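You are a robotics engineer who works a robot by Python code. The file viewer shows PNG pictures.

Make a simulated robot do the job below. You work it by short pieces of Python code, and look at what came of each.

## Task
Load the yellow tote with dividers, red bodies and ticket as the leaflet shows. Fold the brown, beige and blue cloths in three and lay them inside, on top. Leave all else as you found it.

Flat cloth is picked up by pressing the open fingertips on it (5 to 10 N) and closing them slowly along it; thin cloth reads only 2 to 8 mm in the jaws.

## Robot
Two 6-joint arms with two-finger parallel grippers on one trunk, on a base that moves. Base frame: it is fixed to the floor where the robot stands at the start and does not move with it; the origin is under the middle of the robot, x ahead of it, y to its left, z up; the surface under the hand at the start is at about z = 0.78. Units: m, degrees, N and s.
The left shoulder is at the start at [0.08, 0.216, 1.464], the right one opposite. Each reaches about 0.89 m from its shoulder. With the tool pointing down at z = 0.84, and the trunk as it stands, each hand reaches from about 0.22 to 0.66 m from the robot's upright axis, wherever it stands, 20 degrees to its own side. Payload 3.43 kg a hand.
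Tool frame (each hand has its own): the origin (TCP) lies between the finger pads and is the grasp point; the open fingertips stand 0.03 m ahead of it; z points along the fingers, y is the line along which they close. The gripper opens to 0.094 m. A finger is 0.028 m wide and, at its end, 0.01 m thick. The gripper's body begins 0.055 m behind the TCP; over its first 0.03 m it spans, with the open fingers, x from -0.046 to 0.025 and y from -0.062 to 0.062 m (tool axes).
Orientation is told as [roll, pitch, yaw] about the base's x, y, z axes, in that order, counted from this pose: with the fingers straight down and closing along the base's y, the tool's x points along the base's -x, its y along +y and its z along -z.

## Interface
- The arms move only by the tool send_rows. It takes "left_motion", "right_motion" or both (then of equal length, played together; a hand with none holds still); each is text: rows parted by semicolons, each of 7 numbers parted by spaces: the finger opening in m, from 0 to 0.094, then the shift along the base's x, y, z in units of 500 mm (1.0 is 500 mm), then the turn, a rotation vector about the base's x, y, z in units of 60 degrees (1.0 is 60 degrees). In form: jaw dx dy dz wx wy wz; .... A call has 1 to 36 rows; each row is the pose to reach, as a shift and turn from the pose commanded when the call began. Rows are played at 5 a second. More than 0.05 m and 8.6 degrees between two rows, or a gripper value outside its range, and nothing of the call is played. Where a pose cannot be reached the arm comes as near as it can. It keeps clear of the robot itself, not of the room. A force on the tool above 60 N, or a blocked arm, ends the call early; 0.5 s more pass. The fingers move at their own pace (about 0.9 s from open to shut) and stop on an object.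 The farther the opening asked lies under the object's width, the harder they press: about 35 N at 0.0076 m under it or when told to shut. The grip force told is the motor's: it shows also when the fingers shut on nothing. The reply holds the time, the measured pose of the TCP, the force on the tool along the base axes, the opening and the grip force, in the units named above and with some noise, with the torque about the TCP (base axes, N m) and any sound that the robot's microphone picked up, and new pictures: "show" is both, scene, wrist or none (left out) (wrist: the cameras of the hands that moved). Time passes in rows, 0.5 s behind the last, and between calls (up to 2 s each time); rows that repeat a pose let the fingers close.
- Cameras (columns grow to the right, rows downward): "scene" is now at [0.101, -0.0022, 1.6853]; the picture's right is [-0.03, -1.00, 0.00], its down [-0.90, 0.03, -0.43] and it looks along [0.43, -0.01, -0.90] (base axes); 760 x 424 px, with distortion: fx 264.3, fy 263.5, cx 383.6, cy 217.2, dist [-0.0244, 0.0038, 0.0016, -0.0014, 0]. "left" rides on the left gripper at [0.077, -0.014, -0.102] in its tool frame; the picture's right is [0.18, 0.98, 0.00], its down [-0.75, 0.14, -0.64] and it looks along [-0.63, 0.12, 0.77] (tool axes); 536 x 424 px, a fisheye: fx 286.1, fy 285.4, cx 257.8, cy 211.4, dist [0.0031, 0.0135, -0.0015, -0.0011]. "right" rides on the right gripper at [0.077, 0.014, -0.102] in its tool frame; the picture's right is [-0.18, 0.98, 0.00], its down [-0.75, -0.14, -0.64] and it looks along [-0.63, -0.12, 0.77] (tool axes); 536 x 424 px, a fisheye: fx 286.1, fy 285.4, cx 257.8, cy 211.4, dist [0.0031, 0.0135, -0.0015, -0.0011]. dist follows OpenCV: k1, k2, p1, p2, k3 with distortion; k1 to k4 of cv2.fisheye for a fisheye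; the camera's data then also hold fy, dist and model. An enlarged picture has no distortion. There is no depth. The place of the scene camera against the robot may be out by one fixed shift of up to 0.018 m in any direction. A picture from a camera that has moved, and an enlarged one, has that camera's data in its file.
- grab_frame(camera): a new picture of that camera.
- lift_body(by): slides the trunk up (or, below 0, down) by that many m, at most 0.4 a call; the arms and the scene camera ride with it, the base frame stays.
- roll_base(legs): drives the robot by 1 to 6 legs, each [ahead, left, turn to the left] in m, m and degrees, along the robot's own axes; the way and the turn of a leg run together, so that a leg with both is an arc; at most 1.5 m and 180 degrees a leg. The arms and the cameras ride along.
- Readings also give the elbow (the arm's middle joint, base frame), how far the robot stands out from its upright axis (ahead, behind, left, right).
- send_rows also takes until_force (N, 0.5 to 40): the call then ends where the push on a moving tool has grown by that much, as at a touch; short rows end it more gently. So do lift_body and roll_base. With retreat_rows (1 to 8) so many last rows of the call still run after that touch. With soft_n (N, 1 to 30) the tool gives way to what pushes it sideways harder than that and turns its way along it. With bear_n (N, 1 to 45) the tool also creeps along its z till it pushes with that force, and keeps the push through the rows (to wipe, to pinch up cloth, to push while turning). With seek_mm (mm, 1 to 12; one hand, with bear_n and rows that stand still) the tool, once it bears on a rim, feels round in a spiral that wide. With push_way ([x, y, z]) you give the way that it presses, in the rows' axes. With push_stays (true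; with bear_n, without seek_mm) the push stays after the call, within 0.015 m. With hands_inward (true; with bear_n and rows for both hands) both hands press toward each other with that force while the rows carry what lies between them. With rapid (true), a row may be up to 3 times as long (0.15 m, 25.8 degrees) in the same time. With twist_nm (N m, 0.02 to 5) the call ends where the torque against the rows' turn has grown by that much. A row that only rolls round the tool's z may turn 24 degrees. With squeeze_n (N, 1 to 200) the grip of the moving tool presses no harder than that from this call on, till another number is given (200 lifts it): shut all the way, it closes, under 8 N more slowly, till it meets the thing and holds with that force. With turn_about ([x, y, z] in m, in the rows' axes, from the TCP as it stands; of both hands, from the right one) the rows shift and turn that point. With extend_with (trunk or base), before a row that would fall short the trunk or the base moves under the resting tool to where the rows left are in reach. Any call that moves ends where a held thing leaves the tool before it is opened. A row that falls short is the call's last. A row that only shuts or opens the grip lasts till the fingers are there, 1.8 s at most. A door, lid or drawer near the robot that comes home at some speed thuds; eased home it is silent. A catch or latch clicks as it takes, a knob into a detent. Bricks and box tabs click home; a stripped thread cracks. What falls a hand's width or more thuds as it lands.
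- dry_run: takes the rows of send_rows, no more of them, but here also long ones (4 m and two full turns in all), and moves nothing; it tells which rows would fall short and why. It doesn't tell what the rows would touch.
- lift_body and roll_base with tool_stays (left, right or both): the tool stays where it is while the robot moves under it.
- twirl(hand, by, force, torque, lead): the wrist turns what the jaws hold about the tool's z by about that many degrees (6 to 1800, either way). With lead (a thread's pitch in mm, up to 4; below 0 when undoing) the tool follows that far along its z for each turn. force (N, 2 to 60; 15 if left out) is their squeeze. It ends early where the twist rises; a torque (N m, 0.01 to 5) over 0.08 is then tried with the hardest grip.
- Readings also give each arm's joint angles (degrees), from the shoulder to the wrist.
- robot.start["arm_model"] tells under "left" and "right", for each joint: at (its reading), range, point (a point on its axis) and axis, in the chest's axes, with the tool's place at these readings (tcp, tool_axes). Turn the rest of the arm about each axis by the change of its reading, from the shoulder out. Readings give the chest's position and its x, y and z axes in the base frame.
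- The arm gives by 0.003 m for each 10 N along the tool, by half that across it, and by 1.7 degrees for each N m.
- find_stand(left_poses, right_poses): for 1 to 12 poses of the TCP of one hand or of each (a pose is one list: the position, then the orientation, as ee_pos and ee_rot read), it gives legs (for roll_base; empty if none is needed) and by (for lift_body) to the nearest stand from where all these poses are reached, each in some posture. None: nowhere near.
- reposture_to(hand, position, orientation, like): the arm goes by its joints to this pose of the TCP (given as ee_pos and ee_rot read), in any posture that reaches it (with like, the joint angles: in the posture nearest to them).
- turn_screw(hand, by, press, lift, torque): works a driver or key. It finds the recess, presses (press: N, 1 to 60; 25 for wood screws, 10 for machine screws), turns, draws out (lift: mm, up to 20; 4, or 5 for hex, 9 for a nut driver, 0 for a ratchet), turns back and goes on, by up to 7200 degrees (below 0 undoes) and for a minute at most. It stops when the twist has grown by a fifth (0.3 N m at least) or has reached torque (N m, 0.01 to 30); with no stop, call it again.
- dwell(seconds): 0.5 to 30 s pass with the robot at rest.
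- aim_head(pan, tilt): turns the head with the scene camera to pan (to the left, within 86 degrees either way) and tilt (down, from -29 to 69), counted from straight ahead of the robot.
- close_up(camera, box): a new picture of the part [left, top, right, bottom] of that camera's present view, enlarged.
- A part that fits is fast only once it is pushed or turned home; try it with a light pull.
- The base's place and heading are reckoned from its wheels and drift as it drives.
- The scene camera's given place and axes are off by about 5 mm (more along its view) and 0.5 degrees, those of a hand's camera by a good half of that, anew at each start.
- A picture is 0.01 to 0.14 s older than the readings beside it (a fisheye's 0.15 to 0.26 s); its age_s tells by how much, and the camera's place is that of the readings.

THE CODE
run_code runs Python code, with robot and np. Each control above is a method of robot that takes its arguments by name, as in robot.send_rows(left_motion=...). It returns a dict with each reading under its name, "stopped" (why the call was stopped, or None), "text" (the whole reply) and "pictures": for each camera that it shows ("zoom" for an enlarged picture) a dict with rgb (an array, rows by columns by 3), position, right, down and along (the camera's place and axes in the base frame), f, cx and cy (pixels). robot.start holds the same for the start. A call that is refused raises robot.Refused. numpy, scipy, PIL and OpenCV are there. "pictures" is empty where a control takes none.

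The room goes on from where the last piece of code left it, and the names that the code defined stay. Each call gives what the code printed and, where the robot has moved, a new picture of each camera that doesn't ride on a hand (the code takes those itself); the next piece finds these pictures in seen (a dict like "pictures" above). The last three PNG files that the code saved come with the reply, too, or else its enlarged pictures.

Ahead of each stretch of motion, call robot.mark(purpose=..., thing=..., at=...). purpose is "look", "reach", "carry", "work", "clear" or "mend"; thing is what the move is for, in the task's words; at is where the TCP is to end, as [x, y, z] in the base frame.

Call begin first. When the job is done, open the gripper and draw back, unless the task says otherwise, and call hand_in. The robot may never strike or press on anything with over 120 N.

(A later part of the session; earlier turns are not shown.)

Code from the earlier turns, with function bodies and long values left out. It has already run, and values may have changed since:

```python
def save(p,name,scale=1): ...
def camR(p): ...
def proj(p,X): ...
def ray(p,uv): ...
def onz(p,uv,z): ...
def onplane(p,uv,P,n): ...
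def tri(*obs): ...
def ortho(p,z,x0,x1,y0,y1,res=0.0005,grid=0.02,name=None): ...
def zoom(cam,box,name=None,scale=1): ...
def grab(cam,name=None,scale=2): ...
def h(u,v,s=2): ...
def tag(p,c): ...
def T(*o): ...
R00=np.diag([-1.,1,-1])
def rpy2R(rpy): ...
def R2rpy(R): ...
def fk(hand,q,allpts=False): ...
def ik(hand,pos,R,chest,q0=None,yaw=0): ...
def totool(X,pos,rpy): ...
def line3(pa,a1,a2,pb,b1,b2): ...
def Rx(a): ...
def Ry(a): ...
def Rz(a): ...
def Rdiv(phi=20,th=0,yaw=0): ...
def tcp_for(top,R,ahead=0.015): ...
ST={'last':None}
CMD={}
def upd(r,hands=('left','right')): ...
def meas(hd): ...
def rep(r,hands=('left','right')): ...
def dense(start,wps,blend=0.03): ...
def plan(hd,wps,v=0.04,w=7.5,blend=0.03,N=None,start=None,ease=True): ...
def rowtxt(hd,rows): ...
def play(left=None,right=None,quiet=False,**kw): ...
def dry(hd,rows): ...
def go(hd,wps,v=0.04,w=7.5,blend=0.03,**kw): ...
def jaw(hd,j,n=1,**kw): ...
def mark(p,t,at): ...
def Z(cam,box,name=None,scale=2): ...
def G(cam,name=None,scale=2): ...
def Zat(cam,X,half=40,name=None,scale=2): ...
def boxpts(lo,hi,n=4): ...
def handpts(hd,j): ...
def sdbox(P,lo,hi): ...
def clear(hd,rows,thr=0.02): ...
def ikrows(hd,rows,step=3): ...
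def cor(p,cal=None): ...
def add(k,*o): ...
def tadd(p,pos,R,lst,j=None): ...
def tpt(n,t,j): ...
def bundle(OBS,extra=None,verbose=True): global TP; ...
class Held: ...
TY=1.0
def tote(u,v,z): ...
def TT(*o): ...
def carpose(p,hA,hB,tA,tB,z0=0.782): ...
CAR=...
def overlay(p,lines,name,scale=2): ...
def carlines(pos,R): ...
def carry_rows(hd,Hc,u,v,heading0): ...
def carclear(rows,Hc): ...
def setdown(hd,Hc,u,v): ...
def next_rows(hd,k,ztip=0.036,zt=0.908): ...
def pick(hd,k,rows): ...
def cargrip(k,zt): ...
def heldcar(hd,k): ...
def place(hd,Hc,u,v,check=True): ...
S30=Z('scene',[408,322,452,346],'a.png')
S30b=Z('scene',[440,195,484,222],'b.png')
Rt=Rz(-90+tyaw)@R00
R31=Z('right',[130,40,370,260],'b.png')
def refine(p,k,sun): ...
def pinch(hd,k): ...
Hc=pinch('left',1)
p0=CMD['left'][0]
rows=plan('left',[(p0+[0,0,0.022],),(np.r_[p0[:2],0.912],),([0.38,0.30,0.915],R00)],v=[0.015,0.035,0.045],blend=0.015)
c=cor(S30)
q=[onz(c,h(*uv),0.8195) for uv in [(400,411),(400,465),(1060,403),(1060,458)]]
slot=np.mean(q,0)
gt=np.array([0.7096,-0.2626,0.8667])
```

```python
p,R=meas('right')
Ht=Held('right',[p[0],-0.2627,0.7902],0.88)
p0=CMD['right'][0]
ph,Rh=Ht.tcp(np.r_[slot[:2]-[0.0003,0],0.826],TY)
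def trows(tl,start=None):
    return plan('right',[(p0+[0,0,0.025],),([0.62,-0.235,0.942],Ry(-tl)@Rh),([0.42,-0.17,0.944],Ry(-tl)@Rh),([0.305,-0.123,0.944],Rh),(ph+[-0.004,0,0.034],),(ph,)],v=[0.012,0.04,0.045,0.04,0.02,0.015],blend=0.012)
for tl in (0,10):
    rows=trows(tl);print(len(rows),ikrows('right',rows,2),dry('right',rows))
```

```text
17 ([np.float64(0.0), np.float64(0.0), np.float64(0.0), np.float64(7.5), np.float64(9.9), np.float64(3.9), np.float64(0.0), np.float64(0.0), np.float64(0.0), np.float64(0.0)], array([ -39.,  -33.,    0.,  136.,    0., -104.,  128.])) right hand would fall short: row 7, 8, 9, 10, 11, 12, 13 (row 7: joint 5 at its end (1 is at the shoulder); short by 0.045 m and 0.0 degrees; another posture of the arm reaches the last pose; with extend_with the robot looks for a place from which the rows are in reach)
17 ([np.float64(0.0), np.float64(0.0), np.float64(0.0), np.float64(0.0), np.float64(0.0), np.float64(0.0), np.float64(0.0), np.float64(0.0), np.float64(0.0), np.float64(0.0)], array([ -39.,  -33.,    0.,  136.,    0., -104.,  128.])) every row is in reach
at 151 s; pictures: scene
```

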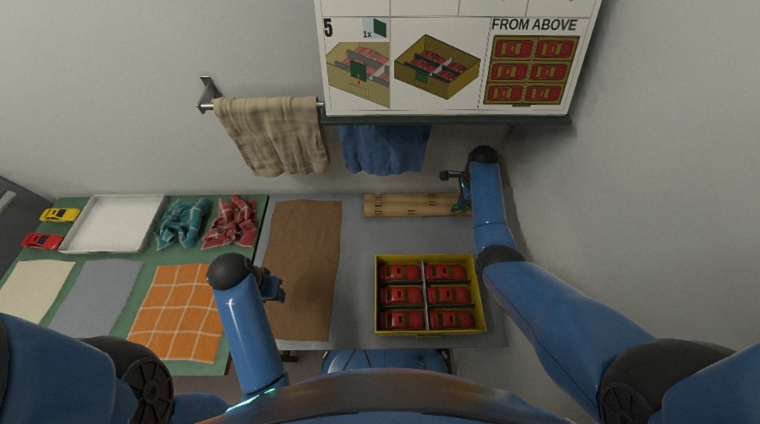

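```python
rows=plan('right',[(p0+[0,0,0.025],),([0.62,-0.235,0.944],Ry(-10)@Rh),([0.42,-0.17,0.946],Ry(-10)@Rh),([0.291,-0.122,0.946],Rh),(ph+[-0.004,0,0.016],),(ph,)],v=[0.012,0.04,0.045,0.03,0.014,0.01],blend=0.006)
print(np.array([p+R@Ht.p for p,R,j in rows])[-10:].round(4));d=dry('right',rows);print(d)
mark('carry','ticket',ph-[0,0,0.011])
if 'every row' in d:
    r=play(right=rows)
    r=robot.dwell(seconds=0.5);ST['last']=r;print(Ht.now())
    R42=Z('right',[180,80,330,240],'a.png');S42=Z('scene',[400,305,460,346],'b.png')
```

```text
[[ 0.4319 -0.17    0.8702]
 [ 0.4013 -0.1597  0.8698]
 [ 0.3707 -0.1494  0.8695]
 [ 0.3401 -0.1391  0.8692]
 [ 0.3102 -0.129   0.8691]
 [ 0.2917 -0.1221  0.8622]
 [ 0.2931 -0.1213  0.8485]
 [ 0.295  -0.1209  0.837 ]
 [ 0.2969 -0.1209  0.8293]
 [ 0.2978 -0.1209  0.826 ]]
every row is in reach
t 154.5 stopped: stopped in row 16 (right hand): the arm was blocked (forearm on something outside); the commanded pose is now the measured one | base [0.1015, 0.0029, -0.0] chest z 1.3939
  right [0.3047, -0.1252, 0.9452] [0.8, 0.0, -89.6] F [-0.7, -1.4, -1.9] T [0.26, -0.22, -0.09] w 0.0029 20.9 q [-36.5, -31.6, 0.0, 143.6, -0.5, -111.3, 125.9]
  > right joints allow a turn about the tool's z of: [40.0, -290.0]
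  > the right forearm leant on something, up to 37 N
  > stops so far: 1
  > stopped in row 16 (right hand): the arm was blocked (forearm on something outside); the commanded pose is now the measured one
(array([ 0.3063, -0.1264,  0.8681]), array([[ 0.9998, -0.0101, -0.0175],
       [ 0.0101,  0.9999,  0.0016],
       [ 0.0174, -0.0018,  0.9998]]))
at 155 s; pictures: scene, a.png, b.png
```

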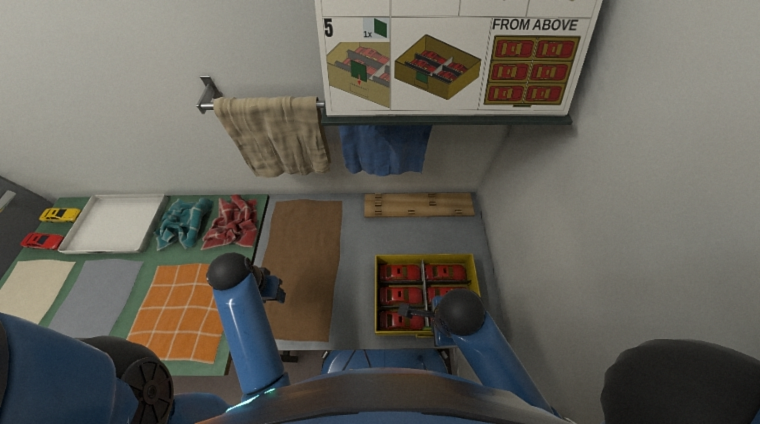

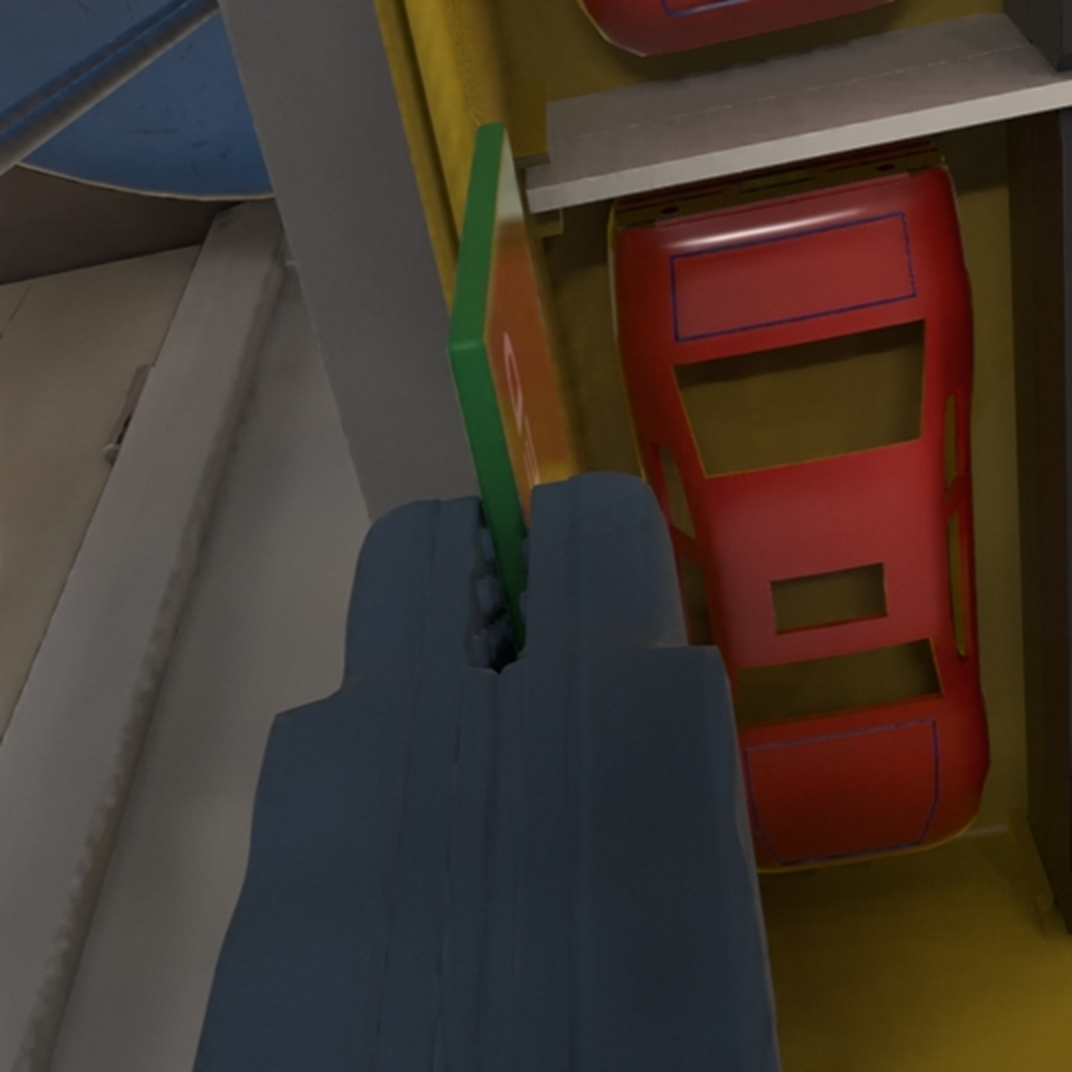

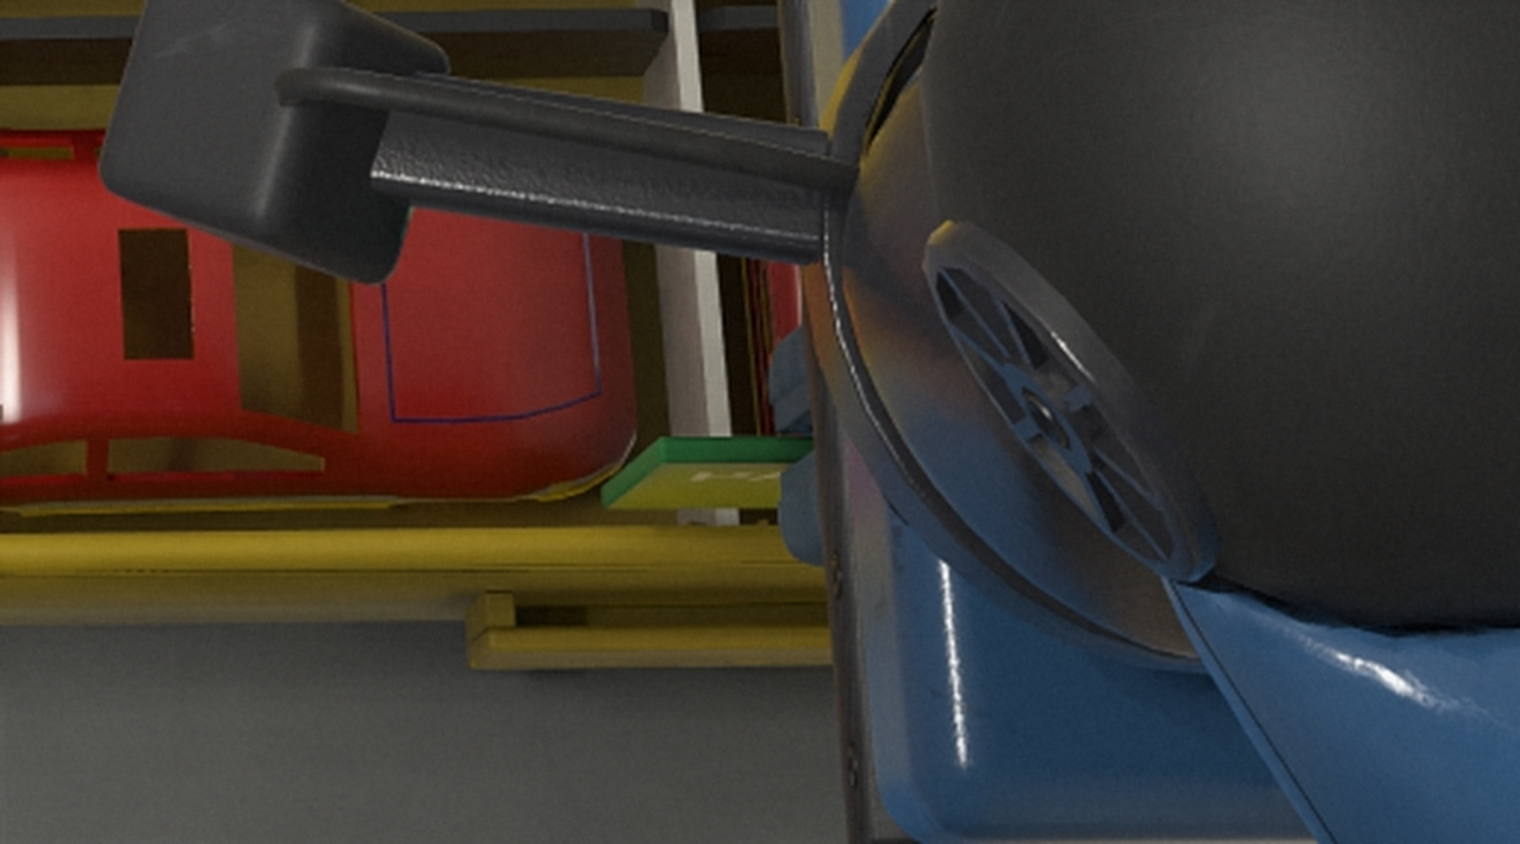

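```python
r=ST['last'];print(r['right_elbow'],r['left_elbow'],r['stands out'])
q=r['right_joint angles']
for b in [(-0.03,0.003),(-0.03,0.14),(-0.03,0.285)]:
    ch=np.array([b[0],b[1],1.394]);q,e=ik('right',meas('right')[0],meas('right')[1],ch,q);print(b,q.round(0),round(e,1),(fk('right',q,True)[2][3]+ch).round(3))
mark('mend','ticket',meas('right')[0])
r=robot.roll_base(legs=[[-0.10,0.02,0],[-0.035,0.06,0],[0,0.2,0]],tool_stays='right');rep(r);upd(r);print(r['right_elbow'])
```

```text
[0.053, -0.309, 1.066] [0.092, 0.178, 1.043] [0.33, 0.38, 0.35, 0.38]
(-0.03, 0.003) [ -19.  -12.    0.  129.   -0. -115.  108.] 7.3 [ 0.013 -0.225  1.032]
(-0.03, 0.14) [  11.  -13.    0.  131.    0. -115.   78.] 6.6 [ 0.003 -0.066  1.033]
(-0.03, 0.285) [  38.   -4.    0.  121.    1. -115.   52.] 8.6 [0.06  0.061 1.03 ]
t 157.2 stopped: None | base [0.031, 0.0139, 0.0] chest z 1.3939
  left [0.3116, 0.3134, 0.9147] [0.1, -0.4, 0.2] F [2.0, -1.0, 0.1] T [0.07, 0.29, -0.14] w 0.0387 0.1 q [23.1, -21.2, 0.0, 131.8, 0.1, -110.1, -22.7]
  right [0.3041, -0.1266, 0.9445] [0.8, 0.0, -89.7] F [-0.8, -1.4, -1.8] T [0.23, -0.21, -0.08] w 0.0029 20.8 q [-21.8, -21.5, 0.0, 137.6, -0.3, -115.3, 111.2]
  > the right forearm leant on something, up to 5 N
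  > stops so far: 1
  > cut short: leg 1
[0.02, -0.238, 1.043]
at 157 s; pictures: scene
```

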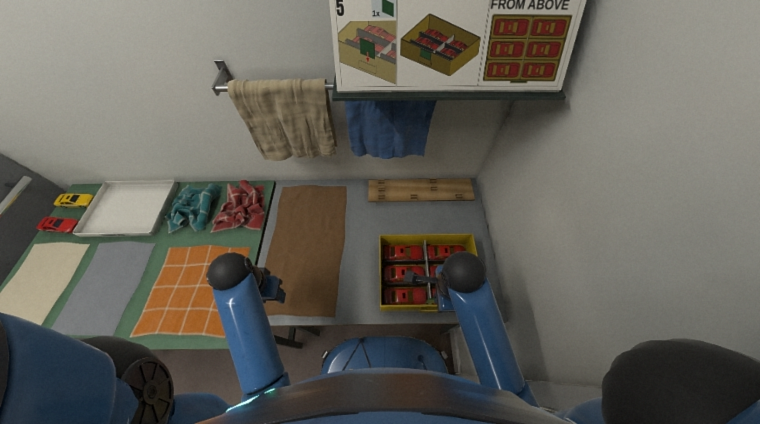

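```python
S43=Zat('scene',[0.30,-0.11,0.83],half=16,name='a.png')
S43b=Z('scene',[370,225,490,320],'b.png')
```

```text
at 157 s; pictures: a.png, b.png
```

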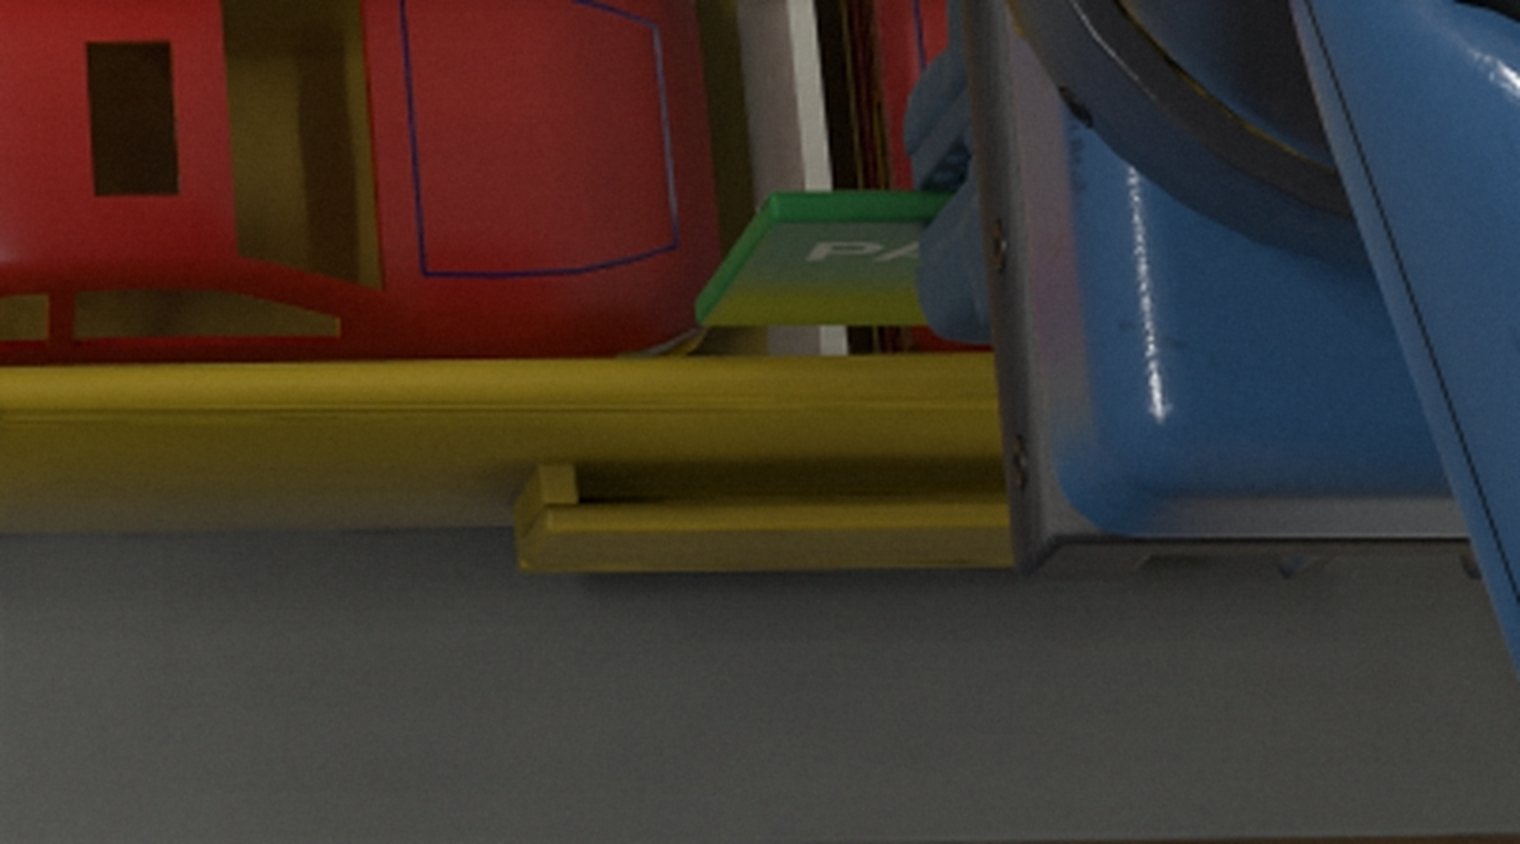

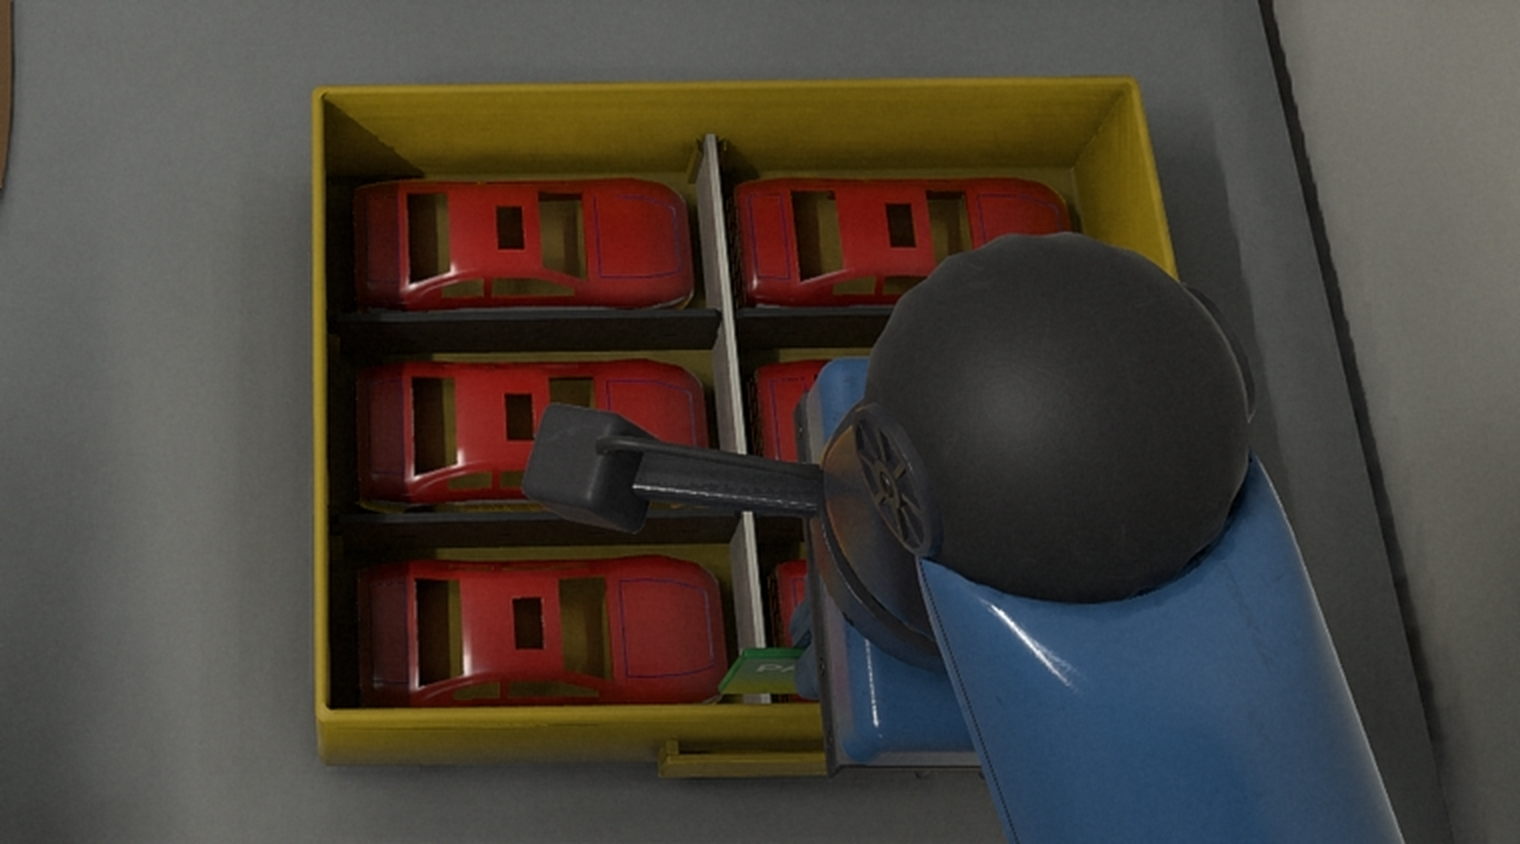

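```python
c=cor(S43);a=onz(c,h(576,465),0.8195);b=onz(c,h(579,503),0.8195);print(a,b)
B,RB=Ht.now();print('model bottom-left',B+RB@[0,0.0296,0],'seen',onz(c,h(698,318),B[2]),'top-left',B+RB@[0,0.0296,0.0555],onz(c,h(771,206),B[2]+0.0555))
off=np.r_[(a-[0.2999,-0.0901,0.8195])[:2],0];print('offset',off)
slot2=slot+off
p0=CMD['right'][0]
ph,Rh=Ht.tcp(np.r_[slot2[:2],0.825],TY)
rows=plan('right',[([ph[0]-0.006,ph[1],p0[2]-0.001],Rh),(ph+[-0.004,0,0.016],),(ph,)],v=[0.01,0.012,0.008],blend=0.004)
print(np.array([p+R@Ht.p for p,R,j in rows]).round(4));d=dry('right',rows);print(d)
mark('carry','ticket',ph-[0,0,0.01])
if 'every row' in d:
    r=play(right=rows)
    r=robot.dwell(seconds=0.5);ST['last']=r;print(Ht.now())
    R44=Z('right',[200,100,310,220],'a.png');S44=Zat('scene',[0.30,-0.11,0.83],half=16,name='b.png')
```

```text
[ 0.2984 -0.0897  0.8195] [ 0.2943 -0.0898  0.8195]
model bottom-left [ 0.3052 -0.0976  0.8676] seen [ 0.3043 -0.0972  0.8676] top-left [ 0.3042 -0.0975  0.9231] [ 0.3036 -0.0968  0.9231]
offset [-0.0015  0.0004  0.    ]
[[ 0.3001 -0.1248  0.8672]
 [ 0.291  -0.1207  0.8648]
 [ 0.2916 -0.1206  0.8532]
 [ 0.2926 -0.1206  0.8414]
 [ 0.2943 -0.1206  0.8337]
 [ 0.2958 -0.1206  0.8276]
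 [ 0.2965 -0.1206  0.825 ]]
every row is in reach
t 158.8 stopped: None | base [0.0309, 0.014, 0.0] chest z 1.3939
  right [0.2958, -0.1201, 0.9019] [-0.1, 0.0, -89.2] F [-0.1, -1.2, -0.6] T [0.12, -0.07, -0.18] w 0.0029 21.3 q [-23.9, -23.8, 0.0, 131.2, 0.0, -107.5, 113.1]
  > right joints allow a turn about the tool's z of: [60.0, -280.0]
  > stops so far: 1
(array([ 0.2959, -0.1207,  0.8253]), array([[ 0.9999, -0.0171, -0.0018],
       [ 0.0171,  0.9999,  0.0017],
       [ 0.0017, -0.0018,  1.    ]]))
at 159 s; pictures: scene, a.png, b.png
```

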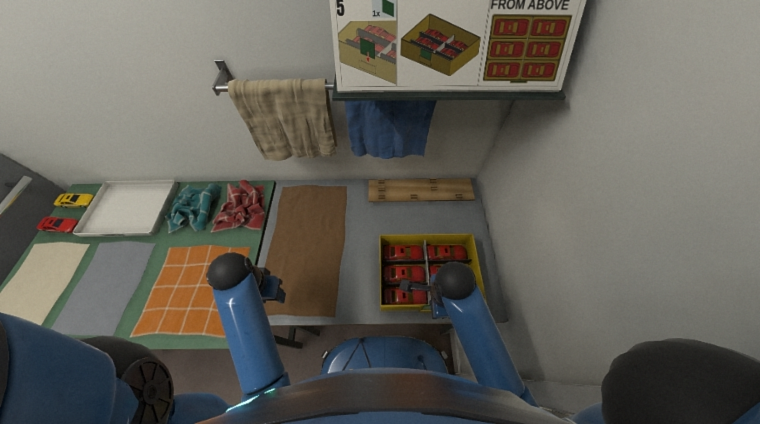

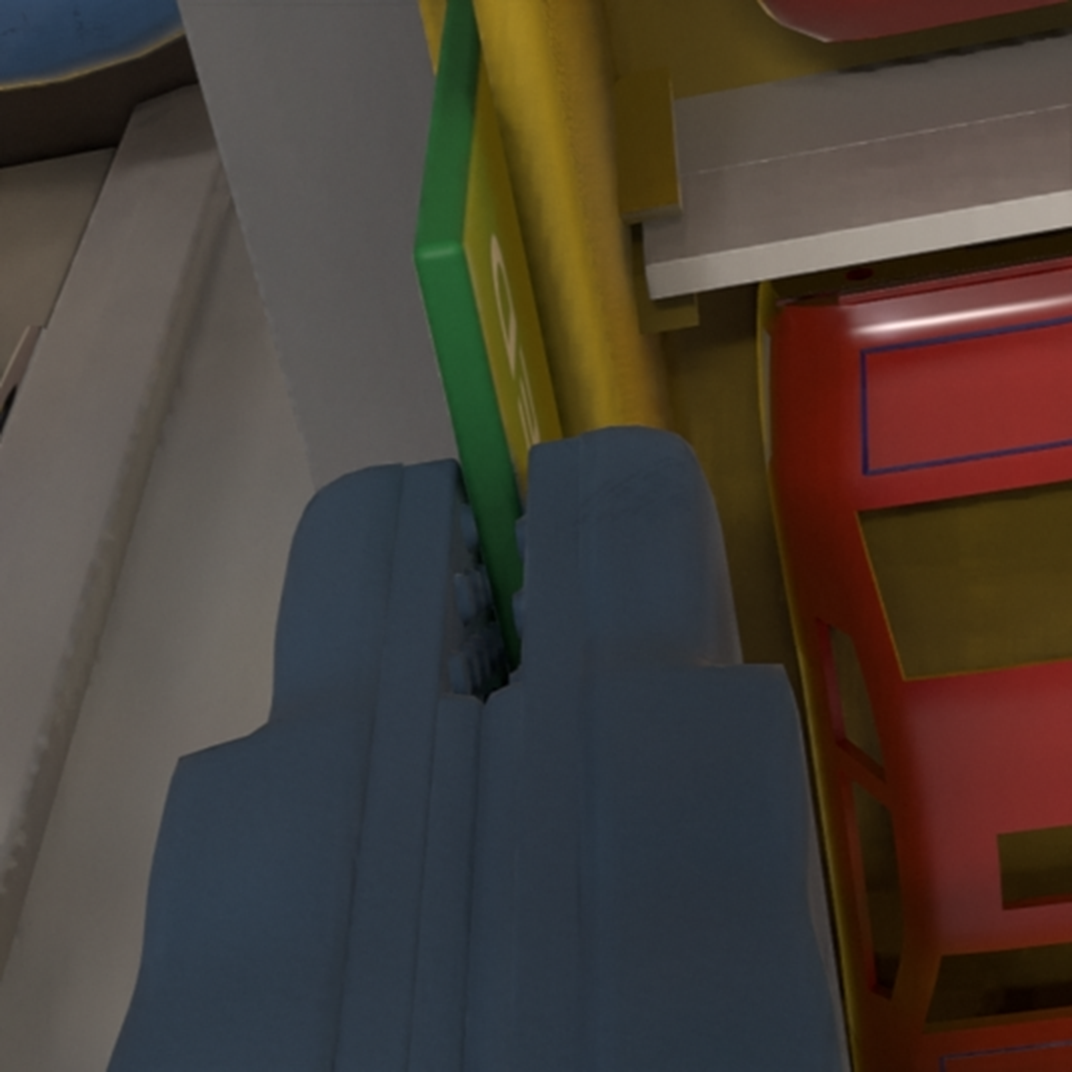

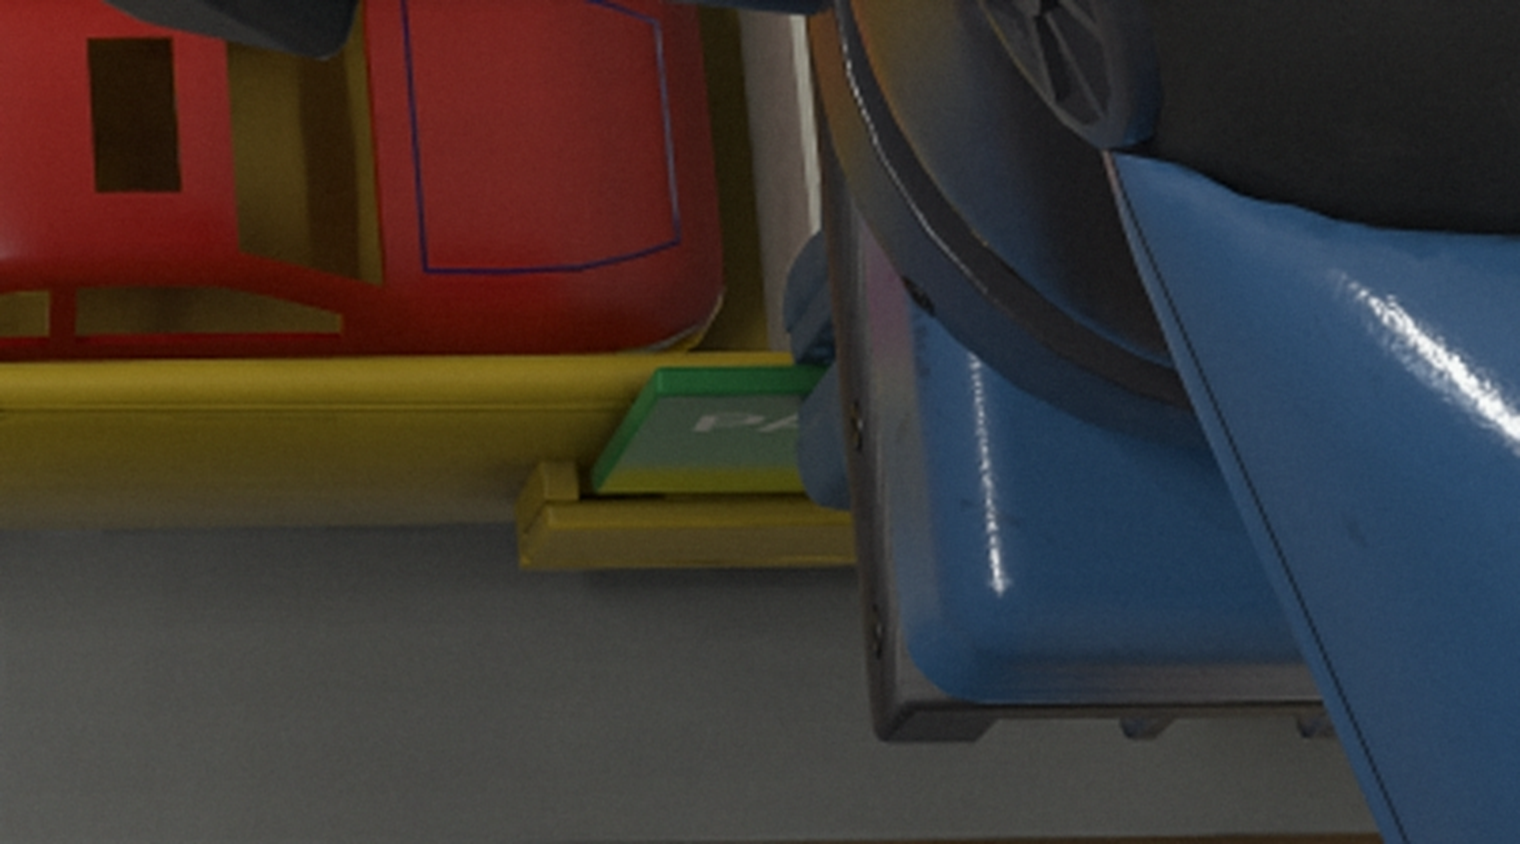

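```python
p0,R0_,j=CMD['right'];p1=p0+[0.0012,-0.0004,-0.002]
rows=plan('right',[(p1,),(p1+[0,0,-0.0095],)],v=0.0025,blend=0.0005,ease=False)
r=play(right=rows,until_force=5);print(Ht.now()[0])
S45=Zat('scene',[0.30,-0.11,0.83],half=16,name='b.png');R45=Z('right',[180,60,330,220],'a.png')
```

```text
t 160.6 stopped: None | base [0.0309, 0.014, 0.0] chest z 1.3939
  right [0.2971, -0.1201, 0.8911] [-0.1, 0.0, -89.2] F [0.0, -1.6, -0.7] T [0.19, -0.03, -0.17] w 0.0029 21.1 q [-23.8, -23.9, 0.0, 129.3, 0.0, -105.5, 112.9]
  > right joints allow a turn about the tool's z of: [60.0, -280.0]
  > stops so far: 1
[ 0.2972 -0.1207  0.8142]
at 161 s; pictures: scene, b.png, a.png
```

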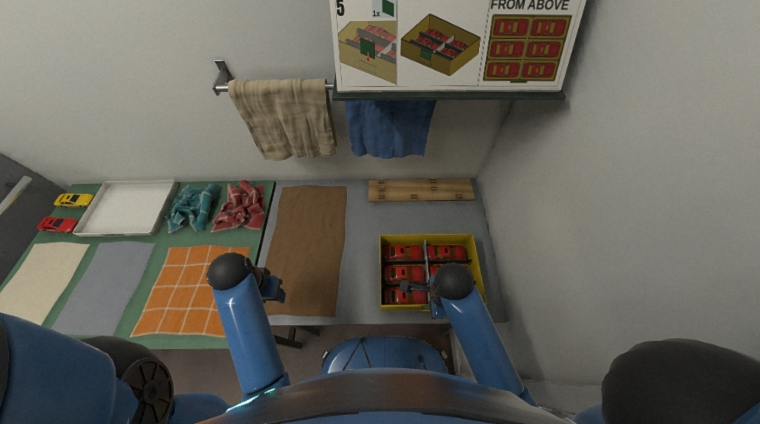

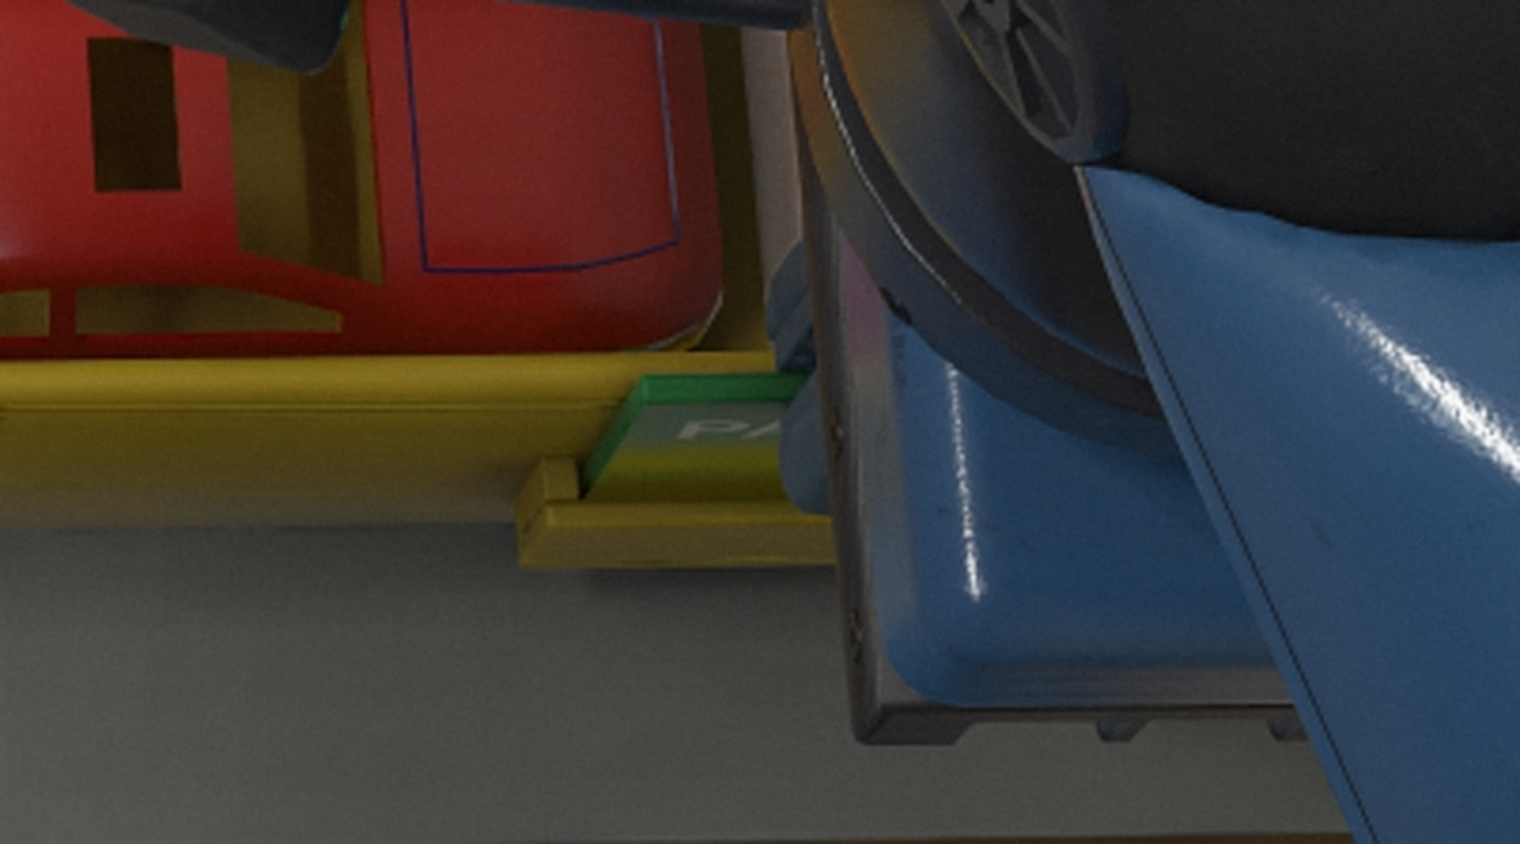

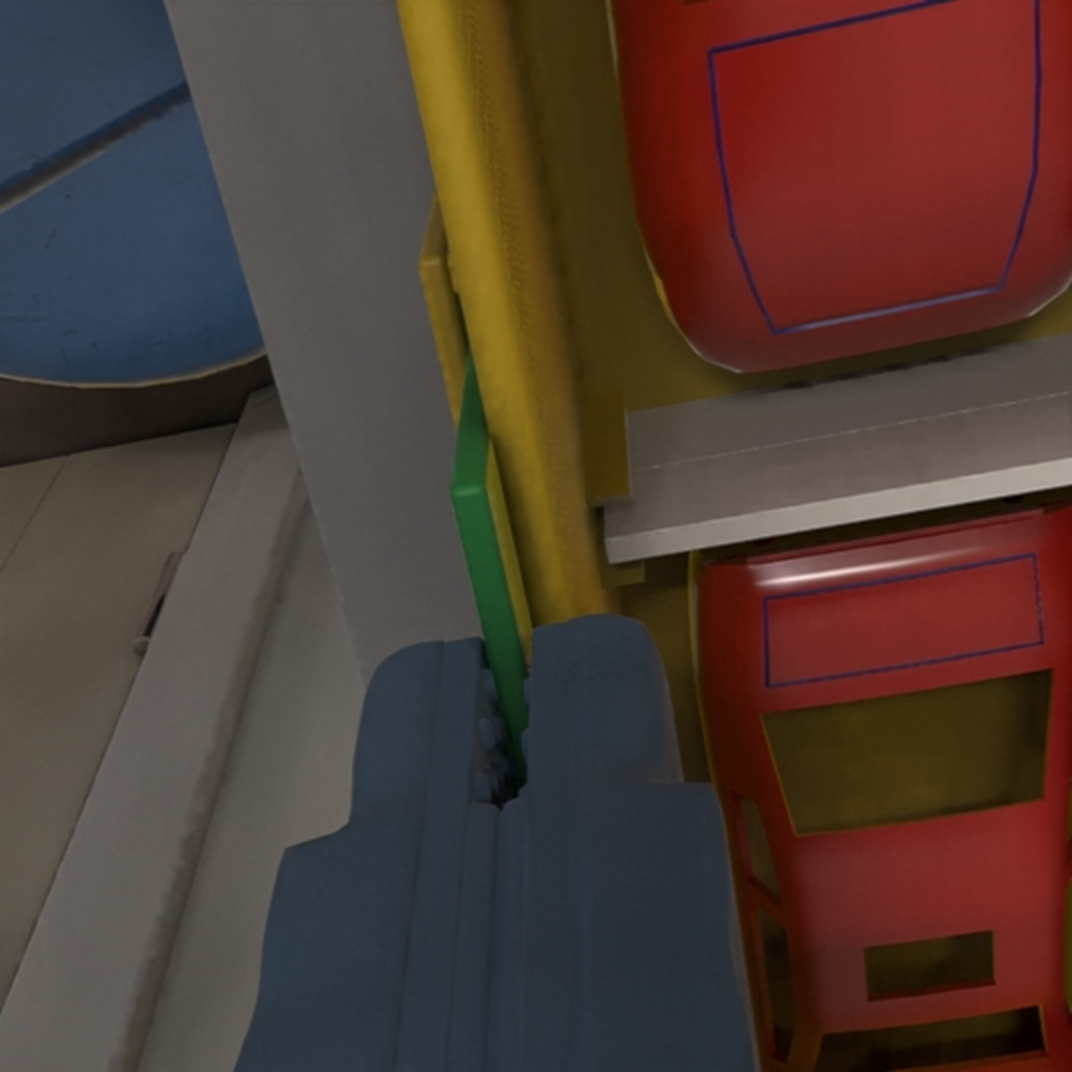

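```python
mark('clear','ticket',CMD['right'][0])
r=jaw('right',0.012,n=2)
S46=Zat('scene',[0.30,-0.11,0.83],half=16,name='b.png');R46=Z('right',[180,60,330,220],'a.png')
S46c=Z('scene',[200,280,470,400],'c.png')
```

```text
t 161.4 stopped: None | base [0.0309, 0.014, 0.0] chest z 1.3939
  right [0.2972, -0.1201, 0.8907] [-0.1, 0.0, -89.2] F [0.1, -1.8, -0.5] T [0.21, -0.03, -0.17] w 0.0119 0.1 q [-23.8, -23.9, 0.0, 129.2, 0.0, -105.4, 112.9]
  > right joints allow a turn about the tool's z of: [60.0, -280.0]
  > stops so far: 1
at 161 s; pictures: scene, b.png, a.png, c.png
```

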